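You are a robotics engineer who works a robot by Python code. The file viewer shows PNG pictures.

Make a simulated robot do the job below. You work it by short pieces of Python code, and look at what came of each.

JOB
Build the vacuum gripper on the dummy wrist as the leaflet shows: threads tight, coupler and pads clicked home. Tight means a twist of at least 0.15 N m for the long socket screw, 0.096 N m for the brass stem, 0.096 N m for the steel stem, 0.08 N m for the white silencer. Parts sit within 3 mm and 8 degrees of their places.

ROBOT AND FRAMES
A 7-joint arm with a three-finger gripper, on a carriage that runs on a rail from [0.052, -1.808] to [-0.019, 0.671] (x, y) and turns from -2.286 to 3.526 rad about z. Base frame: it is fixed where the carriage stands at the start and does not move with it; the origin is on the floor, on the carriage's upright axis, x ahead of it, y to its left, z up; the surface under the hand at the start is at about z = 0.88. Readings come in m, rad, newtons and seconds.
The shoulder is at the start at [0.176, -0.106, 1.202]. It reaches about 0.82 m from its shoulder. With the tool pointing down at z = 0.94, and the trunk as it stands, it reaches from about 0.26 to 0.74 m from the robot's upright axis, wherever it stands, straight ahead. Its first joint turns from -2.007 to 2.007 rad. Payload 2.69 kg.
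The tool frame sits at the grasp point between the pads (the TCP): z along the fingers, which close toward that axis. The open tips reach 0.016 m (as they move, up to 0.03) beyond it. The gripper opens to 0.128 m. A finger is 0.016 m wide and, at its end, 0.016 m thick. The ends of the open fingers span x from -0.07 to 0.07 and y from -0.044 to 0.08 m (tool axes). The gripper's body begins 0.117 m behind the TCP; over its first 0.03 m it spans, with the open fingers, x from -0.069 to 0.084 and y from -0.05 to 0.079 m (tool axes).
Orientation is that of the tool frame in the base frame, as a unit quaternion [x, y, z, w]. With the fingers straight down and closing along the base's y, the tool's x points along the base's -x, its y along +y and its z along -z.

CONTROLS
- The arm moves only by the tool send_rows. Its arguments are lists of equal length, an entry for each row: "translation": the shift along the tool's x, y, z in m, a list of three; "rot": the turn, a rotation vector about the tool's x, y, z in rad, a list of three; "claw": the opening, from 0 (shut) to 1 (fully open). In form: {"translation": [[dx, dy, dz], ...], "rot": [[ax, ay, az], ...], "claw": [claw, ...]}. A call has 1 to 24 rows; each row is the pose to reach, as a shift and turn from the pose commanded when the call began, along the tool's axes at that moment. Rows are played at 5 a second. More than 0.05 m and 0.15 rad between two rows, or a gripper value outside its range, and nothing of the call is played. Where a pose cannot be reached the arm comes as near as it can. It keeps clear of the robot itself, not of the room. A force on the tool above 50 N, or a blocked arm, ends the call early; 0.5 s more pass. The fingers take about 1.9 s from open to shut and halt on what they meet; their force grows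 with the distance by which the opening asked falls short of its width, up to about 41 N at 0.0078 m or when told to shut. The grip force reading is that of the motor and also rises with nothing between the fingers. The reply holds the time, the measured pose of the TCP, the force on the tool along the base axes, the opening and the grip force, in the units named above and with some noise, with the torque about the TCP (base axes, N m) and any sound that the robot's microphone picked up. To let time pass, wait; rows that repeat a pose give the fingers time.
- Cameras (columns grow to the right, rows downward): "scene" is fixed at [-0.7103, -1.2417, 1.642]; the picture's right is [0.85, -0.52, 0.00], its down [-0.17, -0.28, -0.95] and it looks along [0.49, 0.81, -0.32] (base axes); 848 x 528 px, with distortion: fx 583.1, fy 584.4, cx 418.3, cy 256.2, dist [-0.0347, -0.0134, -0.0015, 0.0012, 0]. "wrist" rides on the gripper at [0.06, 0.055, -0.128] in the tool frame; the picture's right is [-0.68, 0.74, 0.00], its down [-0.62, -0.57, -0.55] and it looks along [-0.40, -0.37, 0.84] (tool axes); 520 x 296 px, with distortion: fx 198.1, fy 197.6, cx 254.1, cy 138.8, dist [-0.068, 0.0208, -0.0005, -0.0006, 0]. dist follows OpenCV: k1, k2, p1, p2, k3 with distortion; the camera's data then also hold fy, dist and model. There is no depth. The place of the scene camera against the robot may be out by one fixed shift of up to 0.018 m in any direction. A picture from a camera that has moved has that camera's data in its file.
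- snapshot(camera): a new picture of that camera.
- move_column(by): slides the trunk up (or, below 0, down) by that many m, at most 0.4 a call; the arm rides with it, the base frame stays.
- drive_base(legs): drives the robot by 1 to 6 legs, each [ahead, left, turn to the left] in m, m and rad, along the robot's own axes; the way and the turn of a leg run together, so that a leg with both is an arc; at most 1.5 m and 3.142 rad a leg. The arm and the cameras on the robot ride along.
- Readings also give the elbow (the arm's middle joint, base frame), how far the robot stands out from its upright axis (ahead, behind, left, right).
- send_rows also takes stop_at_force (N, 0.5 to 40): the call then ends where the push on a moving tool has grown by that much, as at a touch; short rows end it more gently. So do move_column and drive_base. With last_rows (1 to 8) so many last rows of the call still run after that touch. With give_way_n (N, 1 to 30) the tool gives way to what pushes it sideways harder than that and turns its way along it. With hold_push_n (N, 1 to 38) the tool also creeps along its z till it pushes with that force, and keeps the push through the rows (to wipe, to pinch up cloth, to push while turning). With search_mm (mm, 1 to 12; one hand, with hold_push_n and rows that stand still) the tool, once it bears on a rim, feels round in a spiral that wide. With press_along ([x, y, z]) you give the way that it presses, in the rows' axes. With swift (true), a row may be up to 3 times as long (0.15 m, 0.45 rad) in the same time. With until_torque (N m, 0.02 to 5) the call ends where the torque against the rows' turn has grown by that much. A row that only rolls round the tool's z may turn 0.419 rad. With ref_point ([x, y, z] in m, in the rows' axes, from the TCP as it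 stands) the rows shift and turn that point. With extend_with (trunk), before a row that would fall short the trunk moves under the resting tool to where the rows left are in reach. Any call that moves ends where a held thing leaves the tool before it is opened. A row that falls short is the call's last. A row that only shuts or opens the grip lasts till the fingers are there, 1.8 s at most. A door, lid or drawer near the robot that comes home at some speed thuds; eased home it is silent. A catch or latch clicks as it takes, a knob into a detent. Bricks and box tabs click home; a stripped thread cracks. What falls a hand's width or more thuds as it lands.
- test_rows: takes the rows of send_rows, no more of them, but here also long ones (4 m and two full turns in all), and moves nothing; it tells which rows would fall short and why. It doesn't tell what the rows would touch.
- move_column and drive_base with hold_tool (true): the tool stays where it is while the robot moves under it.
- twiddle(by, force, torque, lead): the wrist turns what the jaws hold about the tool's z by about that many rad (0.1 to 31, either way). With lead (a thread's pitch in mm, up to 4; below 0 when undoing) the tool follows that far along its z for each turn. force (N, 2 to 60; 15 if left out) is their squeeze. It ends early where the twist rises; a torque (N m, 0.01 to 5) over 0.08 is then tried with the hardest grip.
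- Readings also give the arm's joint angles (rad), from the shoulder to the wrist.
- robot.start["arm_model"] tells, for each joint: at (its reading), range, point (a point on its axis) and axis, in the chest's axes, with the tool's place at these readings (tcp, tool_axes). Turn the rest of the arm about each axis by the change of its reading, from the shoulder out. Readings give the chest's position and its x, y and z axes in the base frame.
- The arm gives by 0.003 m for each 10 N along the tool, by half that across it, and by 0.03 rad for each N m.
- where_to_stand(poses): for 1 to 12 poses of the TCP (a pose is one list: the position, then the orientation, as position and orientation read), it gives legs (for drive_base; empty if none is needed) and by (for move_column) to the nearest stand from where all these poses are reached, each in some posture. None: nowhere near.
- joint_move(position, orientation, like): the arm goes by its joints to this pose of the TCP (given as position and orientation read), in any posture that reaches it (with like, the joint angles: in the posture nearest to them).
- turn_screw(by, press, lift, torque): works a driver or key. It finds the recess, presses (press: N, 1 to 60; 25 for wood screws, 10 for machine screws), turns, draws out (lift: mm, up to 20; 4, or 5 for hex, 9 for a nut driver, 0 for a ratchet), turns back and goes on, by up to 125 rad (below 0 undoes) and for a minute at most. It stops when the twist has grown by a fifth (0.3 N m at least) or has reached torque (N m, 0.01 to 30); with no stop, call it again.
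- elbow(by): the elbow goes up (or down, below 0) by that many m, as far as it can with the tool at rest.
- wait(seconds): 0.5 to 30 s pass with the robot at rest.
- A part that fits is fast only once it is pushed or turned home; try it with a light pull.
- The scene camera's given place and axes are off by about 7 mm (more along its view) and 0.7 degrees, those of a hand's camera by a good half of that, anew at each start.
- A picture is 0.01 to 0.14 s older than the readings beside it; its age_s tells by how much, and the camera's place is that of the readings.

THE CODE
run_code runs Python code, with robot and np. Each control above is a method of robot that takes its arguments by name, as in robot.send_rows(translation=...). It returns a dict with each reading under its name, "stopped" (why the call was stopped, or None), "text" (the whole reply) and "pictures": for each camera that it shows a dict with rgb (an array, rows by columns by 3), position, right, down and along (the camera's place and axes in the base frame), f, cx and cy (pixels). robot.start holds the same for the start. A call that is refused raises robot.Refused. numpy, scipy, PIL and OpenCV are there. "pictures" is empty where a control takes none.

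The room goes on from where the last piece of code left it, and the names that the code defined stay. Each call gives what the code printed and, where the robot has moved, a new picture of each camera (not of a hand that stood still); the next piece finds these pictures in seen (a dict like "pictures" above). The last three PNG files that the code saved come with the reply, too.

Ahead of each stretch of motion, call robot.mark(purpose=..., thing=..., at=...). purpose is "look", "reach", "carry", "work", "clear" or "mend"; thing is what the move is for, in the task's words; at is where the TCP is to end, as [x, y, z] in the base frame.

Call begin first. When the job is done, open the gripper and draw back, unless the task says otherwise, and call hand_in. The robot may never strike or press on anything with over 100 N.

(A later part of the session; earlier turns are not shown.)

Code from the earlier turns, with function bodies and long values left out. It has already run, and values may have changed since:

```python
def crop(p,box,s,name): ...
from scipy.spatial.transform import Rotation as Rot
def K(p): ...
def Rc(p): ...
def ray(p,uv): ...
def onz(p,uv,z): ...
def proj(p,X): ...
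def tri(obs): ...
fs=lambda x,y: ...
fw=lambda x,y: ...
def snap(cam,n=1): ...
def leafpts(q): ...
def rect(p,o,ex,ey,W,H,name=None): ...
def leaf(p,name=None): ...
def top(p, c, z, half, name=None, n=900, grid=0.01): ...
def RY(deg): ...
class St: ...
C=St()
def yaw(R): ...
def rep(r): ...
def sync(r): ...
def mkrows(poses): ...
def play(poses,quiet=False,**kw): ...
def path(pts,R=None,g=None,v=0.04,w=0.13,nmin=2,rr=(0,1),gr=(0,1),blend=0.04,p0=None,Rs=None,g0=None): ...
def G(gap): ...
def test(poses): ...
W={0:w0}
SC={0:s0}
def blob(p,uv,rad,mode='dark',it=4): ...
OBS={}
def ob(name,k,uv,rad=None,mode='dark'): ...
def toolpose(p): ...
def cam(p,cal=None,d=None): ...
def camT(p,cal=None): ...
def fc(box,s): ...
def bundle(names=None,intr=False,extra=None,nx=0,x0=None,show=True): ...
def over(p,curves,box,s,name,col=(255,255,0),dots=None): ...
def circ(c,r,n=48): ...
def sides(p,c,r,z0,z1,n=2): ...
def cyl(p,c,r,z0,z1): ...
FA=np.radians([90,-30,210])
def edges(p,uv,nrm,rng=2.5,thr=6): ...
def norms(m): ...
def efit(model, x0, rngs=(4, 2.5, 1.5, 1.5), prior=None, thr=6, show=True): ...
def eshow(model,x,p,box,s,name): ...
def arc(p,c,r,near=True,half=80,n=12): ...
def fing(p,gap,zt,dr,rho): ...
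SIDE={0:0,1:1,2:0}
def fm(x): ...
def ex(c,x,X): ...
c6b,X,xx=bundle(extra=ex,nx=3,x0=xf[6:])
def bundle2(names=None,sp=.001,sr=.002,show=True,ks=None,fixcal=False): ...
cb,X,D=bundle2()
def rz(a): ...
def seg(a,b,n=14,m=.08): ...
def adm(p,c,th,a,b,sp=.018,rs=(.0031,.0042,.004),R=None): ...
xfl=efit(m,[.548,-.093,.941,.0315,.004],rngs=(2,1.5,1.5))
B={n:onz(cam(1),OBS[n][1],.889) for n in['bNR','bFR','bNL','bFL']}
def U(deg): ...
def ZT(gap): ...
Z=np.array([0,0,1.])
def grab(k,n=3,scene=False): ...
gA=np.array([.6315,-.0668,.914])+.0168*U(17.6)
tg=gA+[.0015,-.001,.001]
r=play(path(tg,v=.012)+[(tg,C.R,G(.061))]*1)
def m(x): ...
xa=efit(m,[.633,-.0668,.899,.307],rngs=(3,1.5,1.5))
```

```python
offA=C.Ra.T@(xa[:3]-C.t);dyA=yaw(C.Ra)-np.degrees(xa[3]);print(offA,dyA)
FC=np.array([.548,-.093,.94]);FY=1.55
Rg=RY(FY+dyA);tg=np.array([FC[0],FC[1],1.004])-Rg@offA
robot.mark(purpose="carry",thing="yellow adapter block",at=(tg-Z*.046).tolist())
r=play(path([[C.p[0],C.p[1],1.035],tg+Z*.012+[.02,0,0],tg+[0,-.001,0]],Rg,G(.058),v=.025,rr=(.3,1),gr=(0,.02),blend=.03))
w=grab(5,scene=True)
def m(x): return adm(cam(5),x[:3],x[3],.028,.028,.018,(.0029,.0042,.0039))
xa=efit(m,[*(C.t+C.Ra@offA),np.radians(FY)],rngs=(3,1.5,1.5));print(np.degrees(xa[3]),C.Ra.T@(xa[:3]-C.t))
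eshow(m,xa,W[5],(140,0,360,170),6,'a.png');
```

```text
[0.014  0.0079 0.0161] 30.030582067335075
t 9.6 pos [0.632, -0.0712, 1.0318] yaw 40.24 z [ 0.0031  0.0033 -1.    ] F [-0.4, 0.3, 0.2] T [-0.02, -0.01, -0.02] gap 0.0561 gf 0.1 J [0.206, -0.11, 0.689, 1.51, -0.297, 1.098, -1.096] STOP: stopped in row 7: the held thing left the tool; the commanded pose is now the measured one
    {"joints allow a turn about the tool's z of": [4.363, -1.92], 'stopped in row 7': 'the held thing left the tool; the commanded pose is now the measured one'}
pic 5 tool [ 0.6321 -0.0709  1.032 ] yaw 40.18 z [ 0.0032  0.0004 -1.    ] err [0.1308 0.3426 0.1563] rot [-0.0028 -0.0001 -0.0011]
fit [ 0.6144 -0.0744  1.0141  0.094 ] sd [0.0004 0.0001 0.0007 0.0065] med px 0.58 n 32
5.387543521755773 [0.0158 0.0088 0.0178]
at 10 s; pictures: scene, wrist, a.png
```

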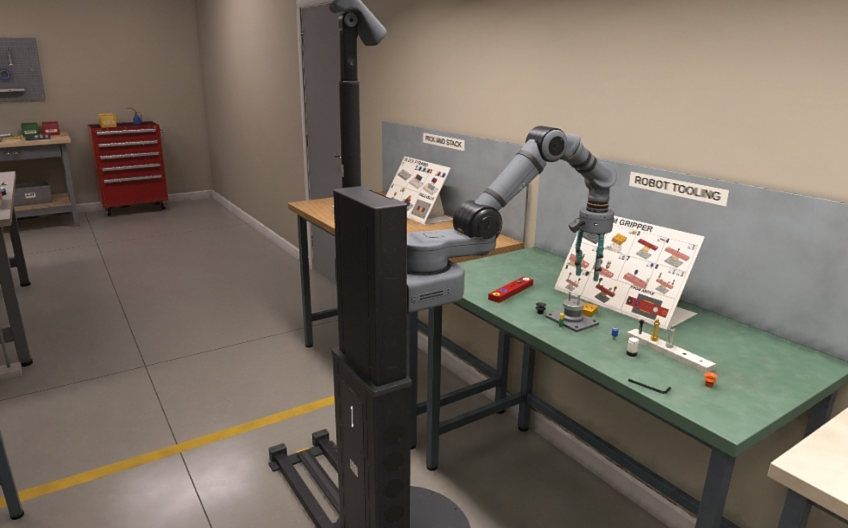

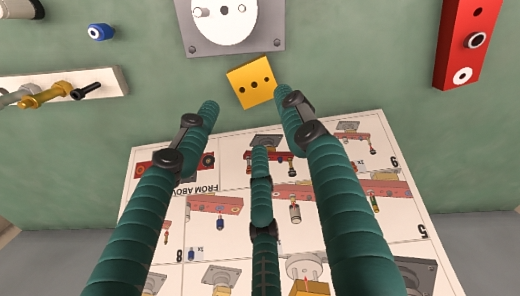

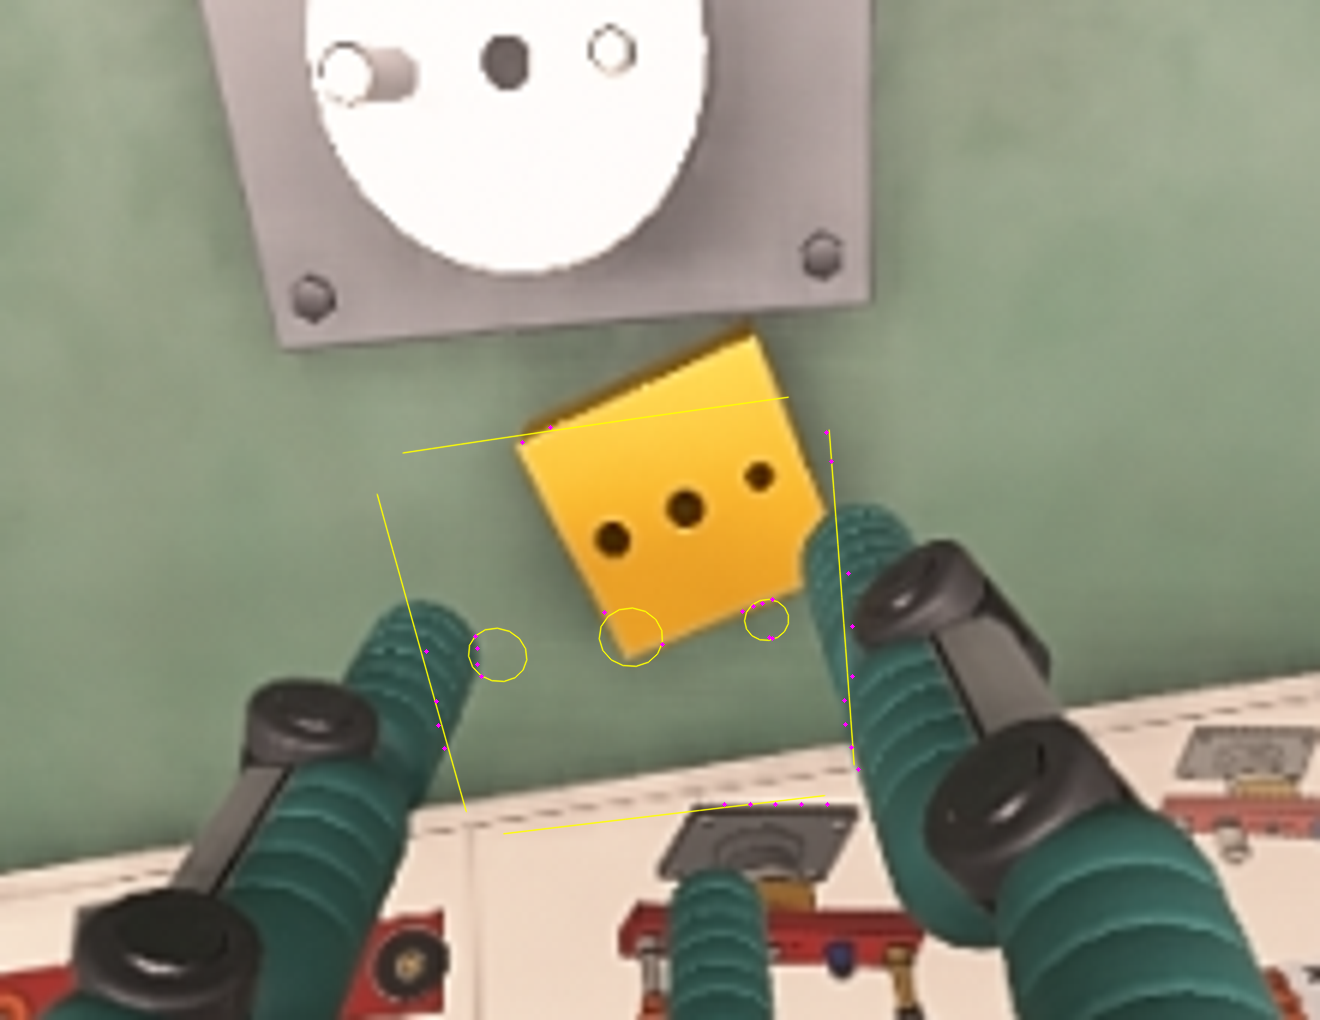

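```python
print(r['text'])
def m(x): return adm(cam(5),x[:3],x[3],.028,.028,.018,(.0029,.0042,.0039))
xa=efit(m,[.633,-.067,.899,.307],rngs=(4,2,1.5,1.5));print(np.degrees(xa[3]))
eshow(m,xa,W[5],(200,40,320,130),8,'a.png');
def fing2(p,rs,zt,ts=(0,0,0),rho=.0078):
    o=[]
    for i,a in enumerate(FA):
        c=rs[i]*np.array([np.cos(a),np.sin(a)])+ts[i]*np.array([-np.sin(a),np.cos(a)])
        o.append(arc(p,np.r_[c,zt-.001],rho,half=70))
        ln={0:(.010,.028),1:(.028,.022),2:(.028,.028)}[i]
        for j in(0,1): o.append(sides(p,c,rho,zt-.003,zt-(min(ln) if SIDE[i]==j else max(ln)),10)[j])
    return [(p,c) for c in o]
for k in(3,5,4):
    g=W[k]['gap']
    def m(x): return fing2(camT(k),x[:3],ZT(g),x[3:6])
    x=efit(m,[g/2+.008]*3+[0]*3,rngs=(2,1.5));print(k,g,(x[:3]-.008)*2)
eshow(m,x,W[4],(160,40,360,200),6,'b.png');
crop(W[4],(170,60,330,140),9,'c.png')
```

```text
time_s: 9.6
position: [0.632, -0.0712, 1.0318]
orientation: [-0.344, 0.939, 0.001, 0.002]
force: [-0.4, 0.3, 0.2]
wrist_torque: [-0.02, -0.01, -0.02]
finger_gap: 0.0561
grasp_force: 0.1
joint angles: [0.206, -0.11, 0.689, 1.51, -0.297, 1.098, -1.096]
elbow: [0.4233, -0.0514, 1.4205]
joints allow a turn about the tool's z of: [4.363, -1.92]
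trunk travel left (down, up): [-0.839, 0.151]
robot x, y, heading: [-0.0009, 0.0011, 0.003]
stands out: [0.703, 0.219, 0.884, 2.022]
chest position: [0.0016, -0.0009, 1.2231]
chest axes: [[1.0, 0.0, -0.0007], [0.0, 1.0, -0.0003], [0.0007, 0.0003, 1.0]]
stopped in row 7: the held thing left the tool; the commanded pose is now the measured one
fit [ 0.6344 -0.0678  0.8987  0.3739] sd [0.0002 0.0001 0.0005 0.0035] med px 0.09 n 102
21.42423522382169
fit [ 0.0462  0.0464  0.046   0.0002 -0.0001 -0.0001] sd [0.0001 0.0001 0.0002 0.0001 0.0001 0.0001] med px 0.19 n 90
3 0.0761 [0.0764 0.0768 0.0759]
fit [ 0.0361  0.0362  0.0362  0.0001 -0.0001 -0.0001] sd [0.0001 0.0001 0.0002 0.0001 0.0001 0.0001] med px 0.18 n 90
5 0.0561 [0.0562 0.0564 0.0565]
fit [ 0.0411  0.0414  0.0408  0.0001 -0.0004  0.    ] sd [0.0001 0.0001 0.0002 0.0001 0.0002 0.0001] med px 0.23 n 81
4 0.0669 [0.0663 0.0669 0.0656]
at 10 s; pictures: a.png, b.png, c.png
```

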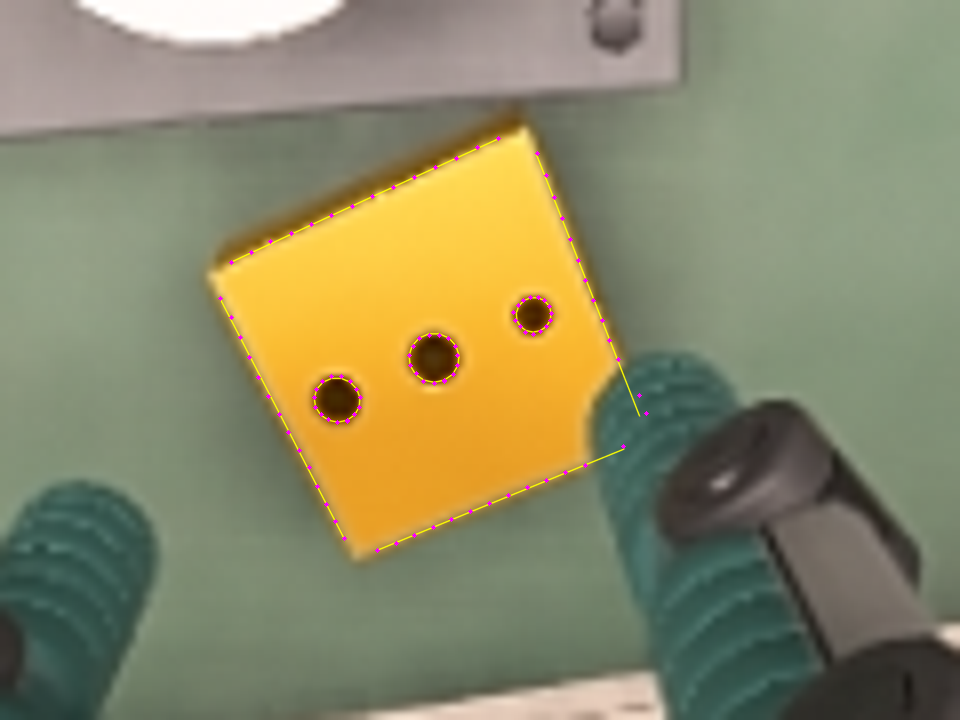

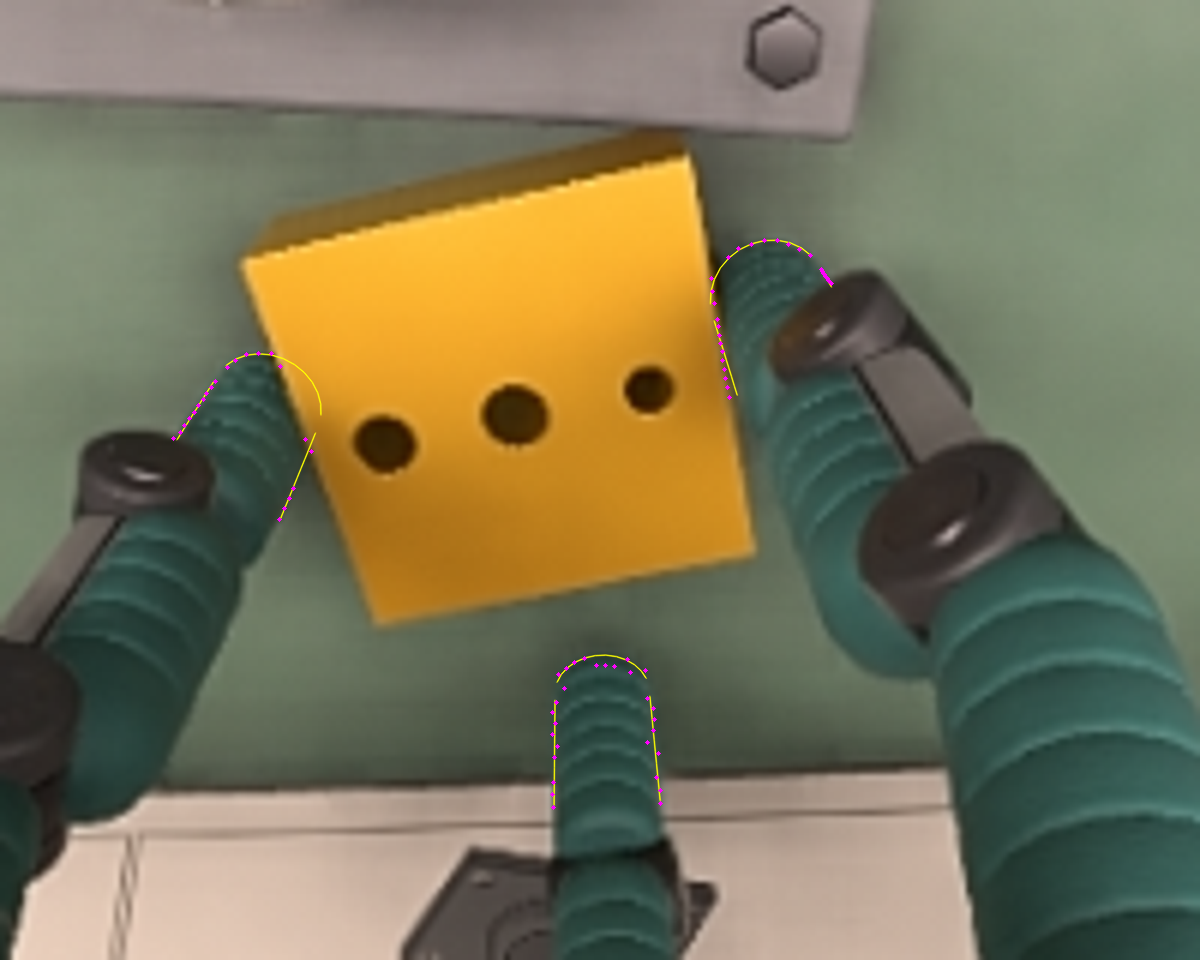

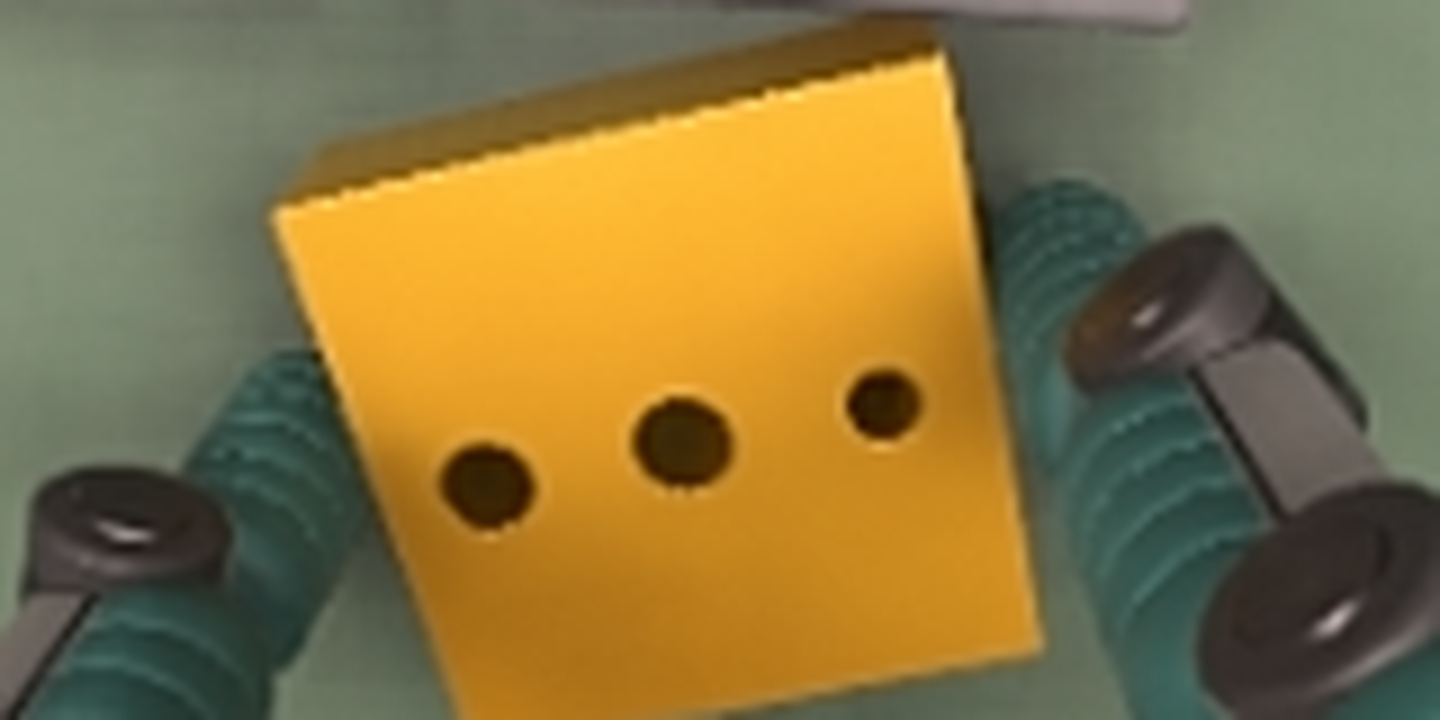

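```python
p5=cam(5);f5=fc((140,0),6)
pe=[onz(p5,f5(*a),.887) for a in[(281,348),(871,301)]];print(pe)
ob('fc',5,f5(505,62),6.5);ob('bFR',5,f5(313,298),5.5);ob('bFL',5,f5(822,255),5.5);ob('dR',5,f5(347,74));ob('dL',5,f5(612,49))
for n,z in[('fc',.94),('bFR',.889),('bFL',.889),('dR',.97),('dL',.97)]: print(n,onz(p5,OBS[n][5],z))
ac=xa[:3].copy();ay=np.degrees(xa[3])
psi=ay+15;t=ac+.006*U(psi+210);print(t)
cur=[]
for a in(90,210,330):
    c=t+(.073/2+.008)*U(psi+a);print(c);cur.append(circ([c[0],c[1],.887],.008))
over(p5,cur+[np.array(pe)],(180,20,330,140),8,'a.png');
# thickness of adapter from its near face
def m(x):
    o=[]
    for k,c,th in[(4,[.6332,-.0667,.8975],.3039),(3,[.6332,-.0668,.899],.3058),(0,[.6315,-.0668,.899],.3058)]:
        o.append((cam(k),np.array(c)+seg([-.028,-.028,-x[0]],[-.028,.028 if k else -.012,-x[0]])@rz(th).T))
    return o
efit(m,[.018],rngs=(1.5,1.5))
```

```text
[array([ 0.5978, -0.1545,  0.887 ]), array([ 0.5943, -0.0261,  0.887 ])]
fc [ 0.5475 -0.0923  0.94  ]
bFR [ 0.5884 -0.1446  0.889 ]
bFL [ 0.5851 -0.0371  0.889 ]
dR [ 0.5482 -0.1104  0.97  ]
dL [ 0.5472 -0.0739  0.97  ]
[ 0.632  -0.0733  0.8987]
[ 0.6055 -0.0375  0.8987]
[ 0.6142 -0.114   0.8987]
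[ 0.6762 -0.0683  0.8987]
fit [0.0191] sd [0.0002] med px 0.08 n 42
at 10 s; pictures: a.png
```

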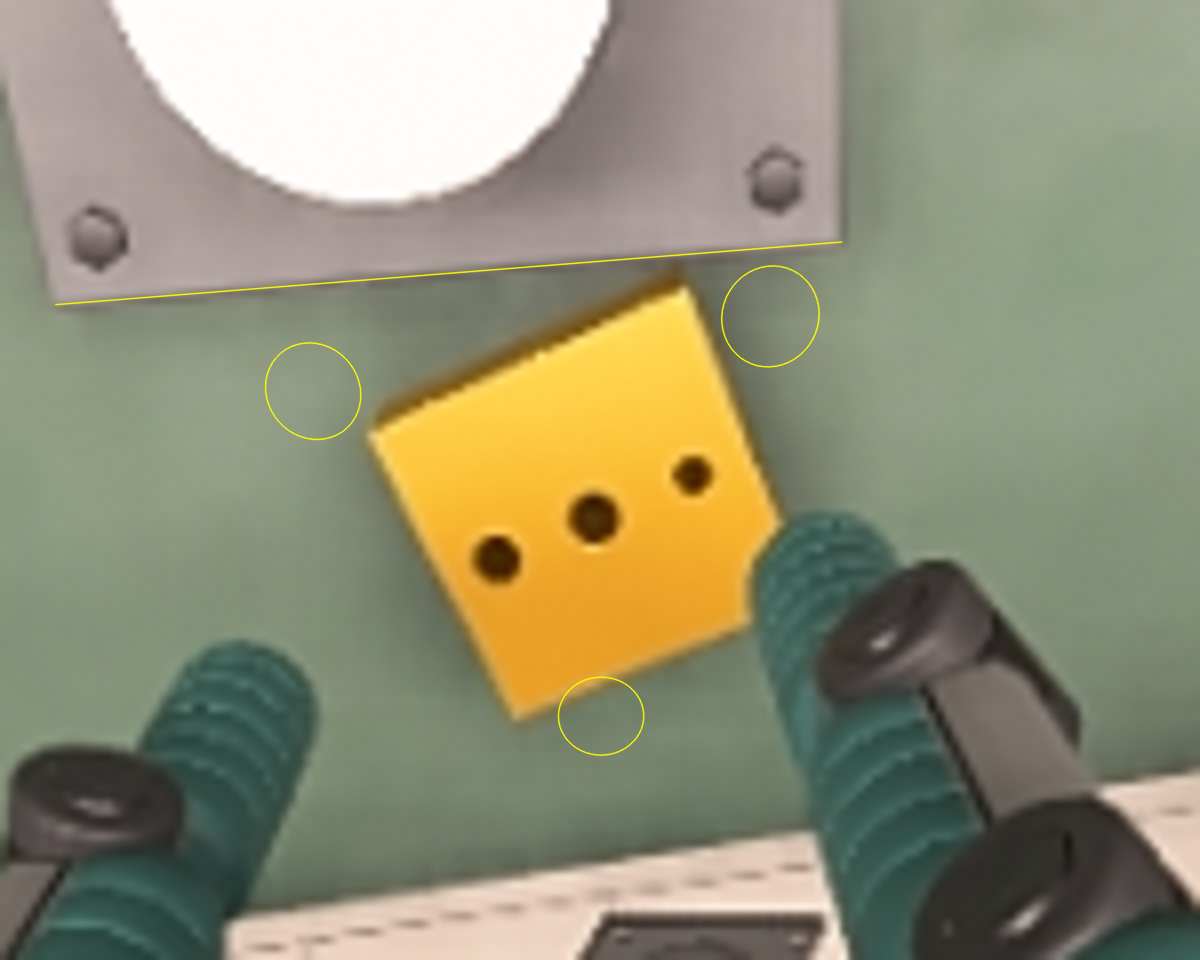

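```python
_path=path
def path(pts,R=None,g=None,gat=0.,**kw):
    P=_path(pts,R,None,**kw)
    if g is not None: P=[(p,Rr,g if i>=gat*(len(P)-1) else g0) for i,(p,Rr,g0) in enumerate(P)]
    return P
gA=np.array([t[0],t[1],.911])
robot.mark(purpose="mend",thing="yellow adapter block",at=gA.tolist())
r=play(path(gA+Z*.024,RY(psi),G(.073),v=.03))
w=grab(6)
def m(x): return adm(cam(6),x[:3],x[3],.028,.028,.018,(.0029,.0042,.0039))
xa=efit(m,xa,rngs=(3,1.5,1.5));print(np.degrees(xa[3]))
print('want',xa[:3]+.006*U(np.degrees(xa[3])+225))
eshow(m,xa,W[6],(160,40,360,200),6,'a.png');
```

```text
t 10.9 pos [0.632, -0.0736, 0.9359] yaw 36.58 z [-0.0006 -0.0044 -1.    ] F [1.7, -0.8, -0.5] T [-0.02, 0.02, -0.02] gap 0.0731 gf 0.0 J [0.194, -0.093, 0.895, 1.567, -0.211, 0.789, -0.939] STOP: None
    {"joints allow a turn about the tool's z of": [4.189, -2.094]}
pic 6 tool [ 0.6328 -0.0734  0.9336] yaw 36.54 z [ 0.0035 -0.0043 -1.    ] err [ 0.8458 -0.1629 -1.3746] rot [-0.0043 -0.0035  0.002 ]
fit [ 0.6362 -0.0683  0.8978  0.3773] sd [0.0001 0.0001 0.0003 0.0026] med px 0.1 n 104
21.618205829522438
want [ 0.6338 -0.0739  0.8978]
at 11 s; pictures: scene, wrist, a.png
```

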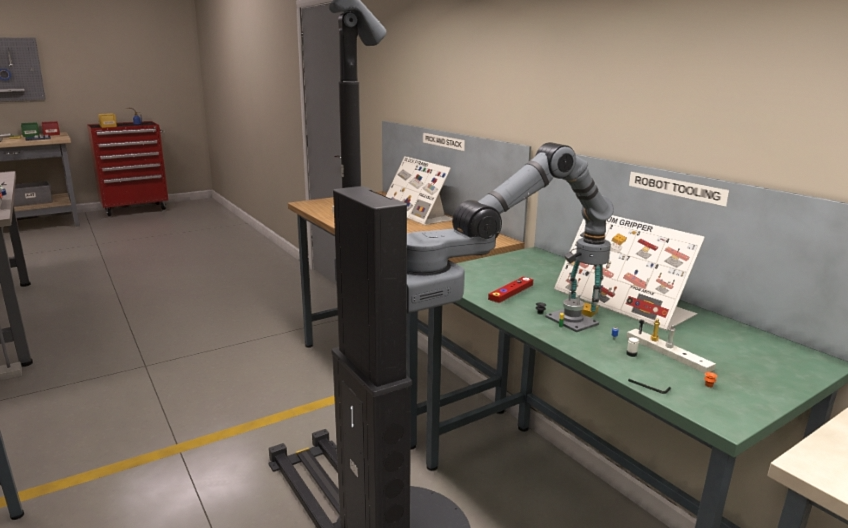

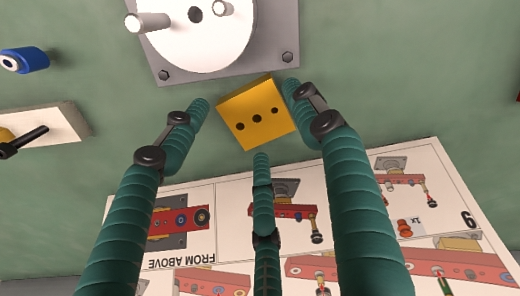

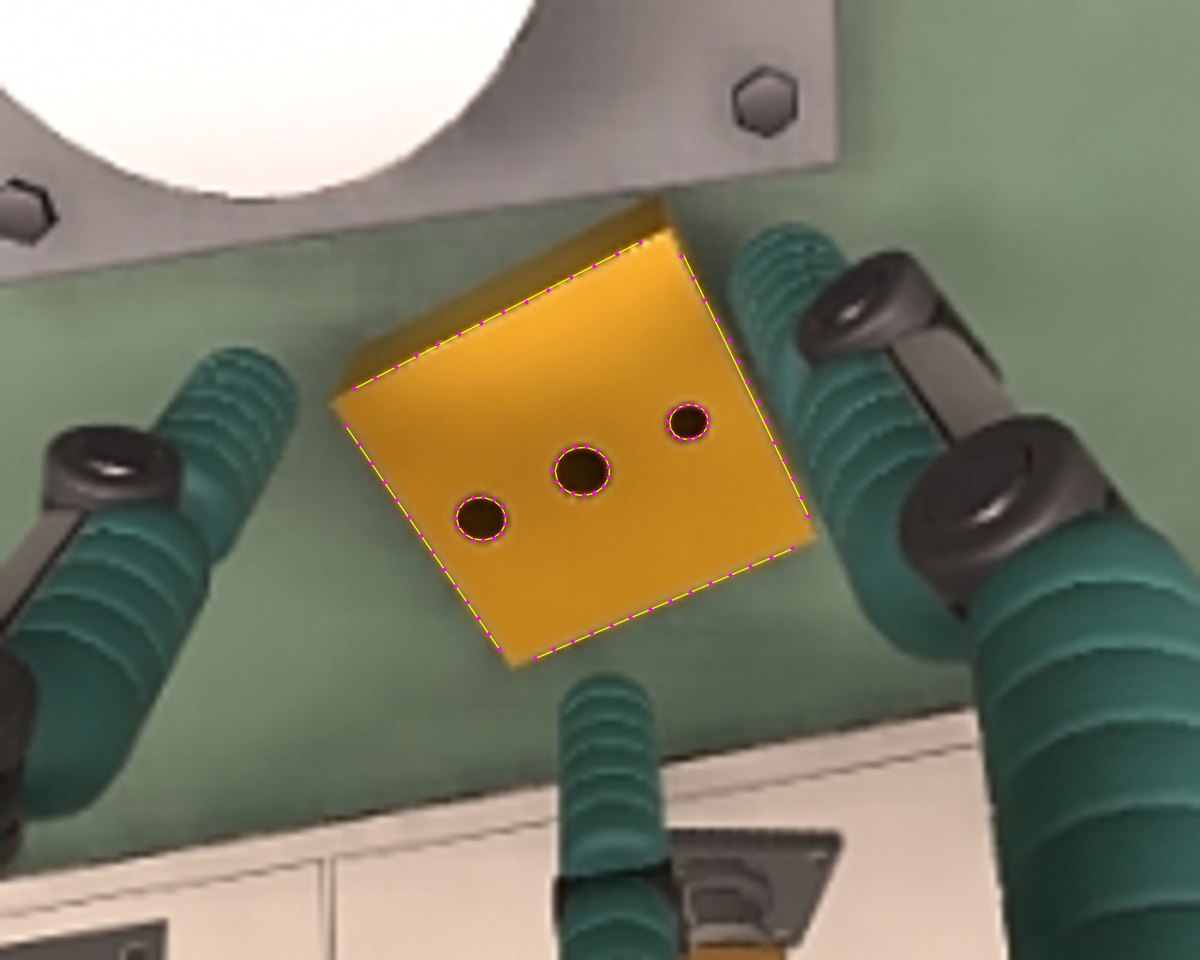

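```python
tg=C.p+[.0013,-.0005,-.0238]
r=play(path(tg,v=.006),stop_at_force=5)
if not r['stopped']:
    r=play([(tg,C.R,G(.061))])
    w=grab(7)
    def m(x): return adm(cam(7),x[:3],x[3],.028,.028,.018,(.0029,.0042,.0039))
    xa=efit(m,xa,rngs=(4,2,1.5,1.5));print(np.degrees(xa[3]),C.Ra.T@(xa[:3]-C.t))
    eshow(m,xa,W[7],(160,40,360,200),6,'a.png');
    offA=C.Ra.T@(xa[:3]-C.t)
    r=play(path(tg+Z*.006,v=.003))
    w=grab(8)
    def m(x): return adm(cam(8),x[:3],0,.028,.028,.018,(.0029,.0042,.0039),R=Rot.from_rotvec([x[4],x[5],0]).as_matrix()@rz(x[3]))
    xb=efit(m,np.r_[C.t+C.Ra@offA,xa[3],0,0],rngs=(4,2,1.5,1.5));print(np.degrees(xb[3:]),C.Ra.T@(xb[:3]-C.t))
    eshow(m,xb,W[8],(160,40,360,200),6,'b.png');
```

```text
t 12.5 pos [0.6346, -0.076, 0.9116] yaw 36.62 z [ 0.0013 -0.0038 -1.    ] F [0.3, 0.1, 0.3] T [0.0, 0.03, 0.02] gap 0.0731 gf 0.1 J [0.195, -0.089, 0.96, 1.546, -0.197, 0.737, -0.93] STOP: None
    {"joints allow a turn about the tool's z of": [4.189, -2.094]}
t 13.6 pos [0.6346, -0.0758, 0.9118] yaw 36.62 z [ 0.0013 -0.0038 -1.    ] F [1.1, 0.3, -0.9] T [-0.04, 0.03, 0.0] gap 0.0675 gf 23.8 J [0.195, -0.089, 0.96, 1.546, -0.195, 0.737, -0.932] STOP: None
    {'mean force': [-0.4, 0.33, 0.25], "joints allow a turn about the tool's z of": [4.189, -2.094]}
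pic 7 tool [ 0.6343 -0.0769  0.9105] yaw 36.57 z [ 0.0012 -0.0014 -1.    ] err [ 1.0564 -3.1401 -0.6878] rot [-0.0014 -0.0012  0.0026]
fit [ 0.6369 -0.0717  0.8974  0.3738] sd [0.0001 0.0001 0.0002 0.0025] med px 0.11 n 97
21.417890187433095 [-0.0052  0.0027  0.0131]
t 14.7 pos [0.6333, -0.0754, 0.9194] yaw 36.62 z [ 0.0013 -0.0038 -1.    ] F [0.4, -0.3, -0.6] T [-0.04, 0.0, 0.01] gap 0.0675 gf 23.3 J [0.194, -0.091, 0.941, 1.553, -0.201, 0.749, -0.932] STOP: None
    {"joints allow a turn about the tool's z of": [4.189, -2.094]}
pic 8 tool [ 0.6337 -0.0746  0.9163] yaw 36.52 z [-0.     -0.0044 -1.    ] err [ 0.4848 -0.8885 -0.8655] rot [-0.0044  0.      0.0017]
fit [ 0.6364 -0.0695  0.9031  0.3738  0.0003 -0.0009] sd [0.0002 0.0001 0.0004 0.0033 0.0062 0.0071] med px 0.1 n 97
[21.4185  0.0194 -0.0542] [-0.0052  0.0026  0.0132]
at 15 s; pictures: scene, wrist, a.png, b.png
```

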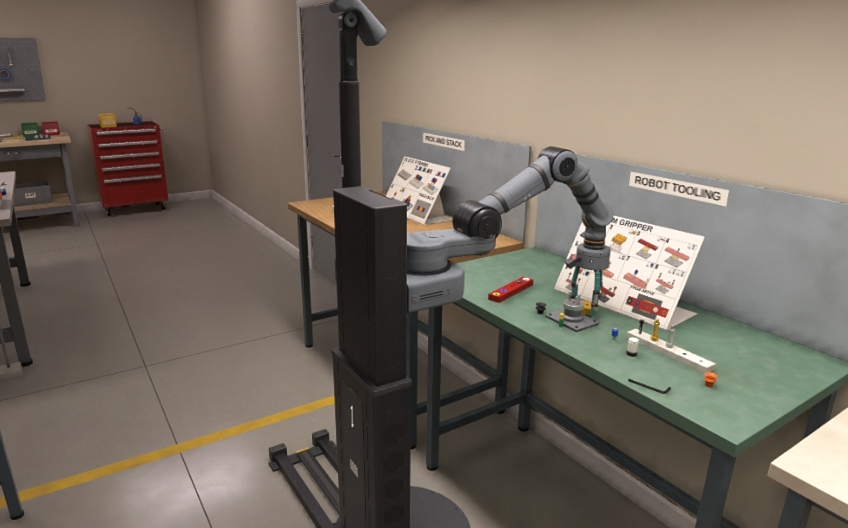

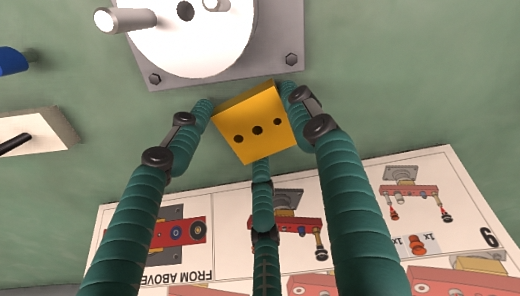

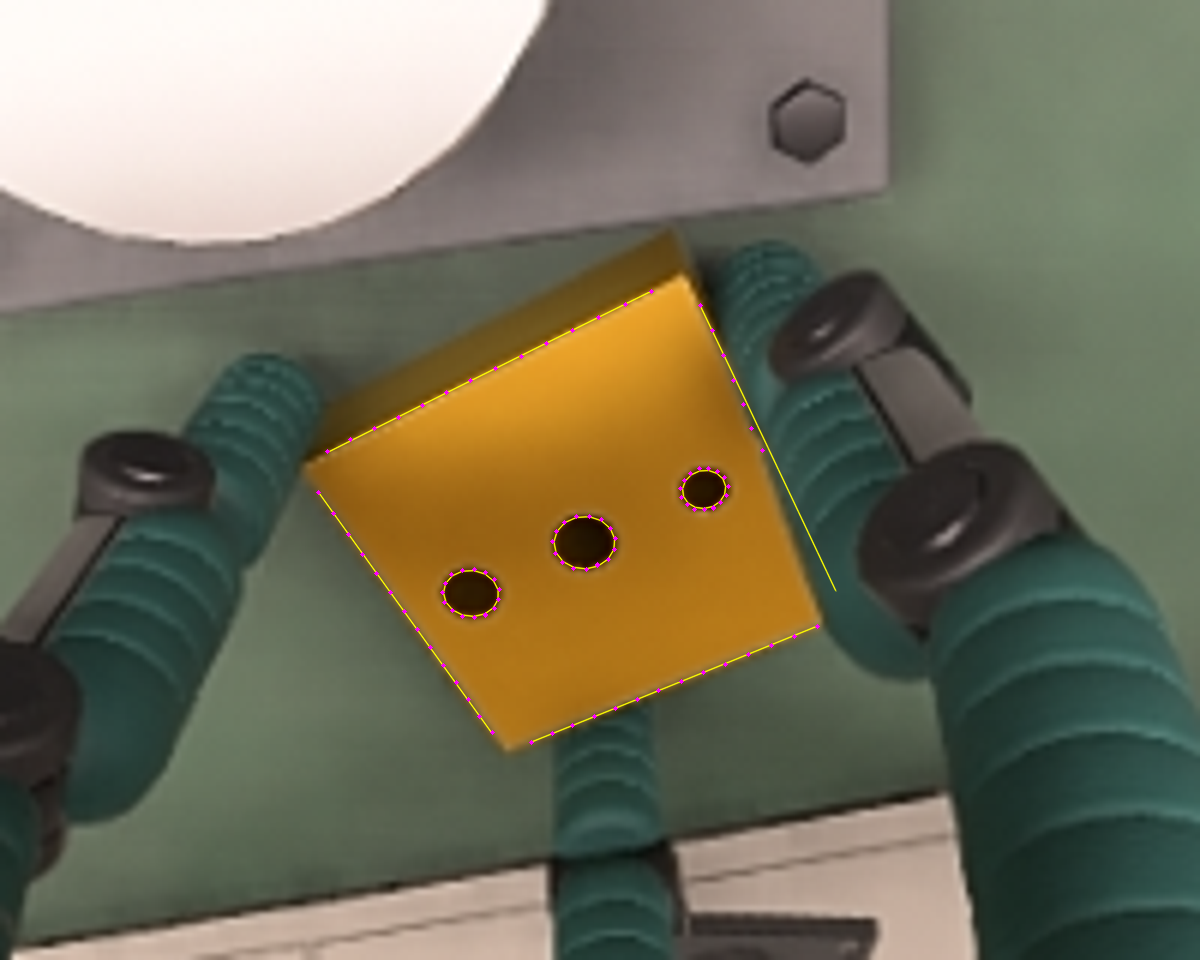

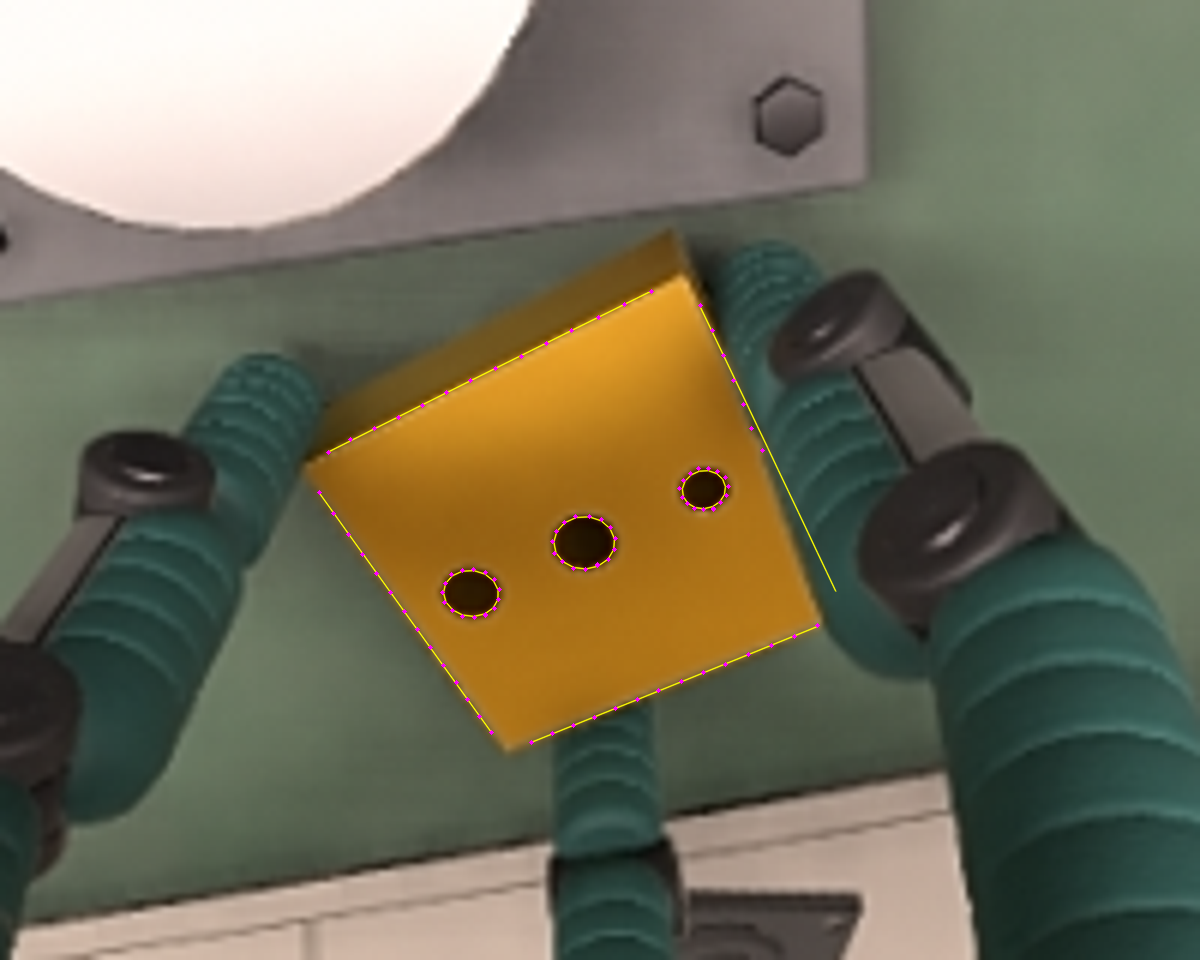

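```python
dyA=15.12;offA=np.array([-.0052,.00265,.01315])
Rg=RY(FY+dyA);tg=np.array([FC[0],FC[1],1.0])-Rg@offA
robot.mark(purpose="carry",thing="yellow adapter block",at=(tg-Z*.04).tolist())
r=play(path([[C.p[0],C.p[1],1.035],tg+Z*.014+[.015,0,0],tg],Rg,v=.02,rr=(.3,1),blend=.03))
w=grab(9,scene=True)
def m(x): return adm(cam(9),x[:3],0,.028,.028,.018,(.0029,.0042,.0039),R=Rot.from_rotvec([x[4],x[5],0]).as_matrix()@rz(x[3]))
xb=efit(m,np.r_[C.t+C.Ra@offA,np.radians(FY),0,0],rngs=(4,2,1.5,1.5));print(np.degrees(xb[3:]),C.Ra.T@(xb[:3]-C.t))
eshow(m,xb,W[9],(140,0,360,190),6,'a.png');
```

```text
t 17.9 pos [0.5464, -0.0976, 1.0151] yaw 16.80 z [-0.0017 -0.0023 -1.    ] F [0.4, -0.3, -1.7] T [-0.05, -0.01, 0.01] gap 0.0675 gf 23.2 J [0.213, -0.024, 0.497, 1.983, -0.204, 0.768, -0.675] STOP: None
    {"joints allow a turn about the tool's z of": [4.014, -2.443]}
pic 9 tool [ 0.5466 -0.0963  1.0157] yaw 16.56 z [-0.0016 -0.0013 -1.    ] err [2.8071 0.7484 2.5808] rot [-0.0013  0.0016 -0.0019]
fit [ 0.5509 -0.0924  1.0024  0.0255  0.0009  0.002 ] sd [0.0002 0.0001 0.0004 0.0035 0.0078 0.0063] med px 0.1 n 97
[1.4623 0.0529 0.1151] [-0.0053  0.0025  0.0133]
at 18 s; pictures: scene, wrist, a.png
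```

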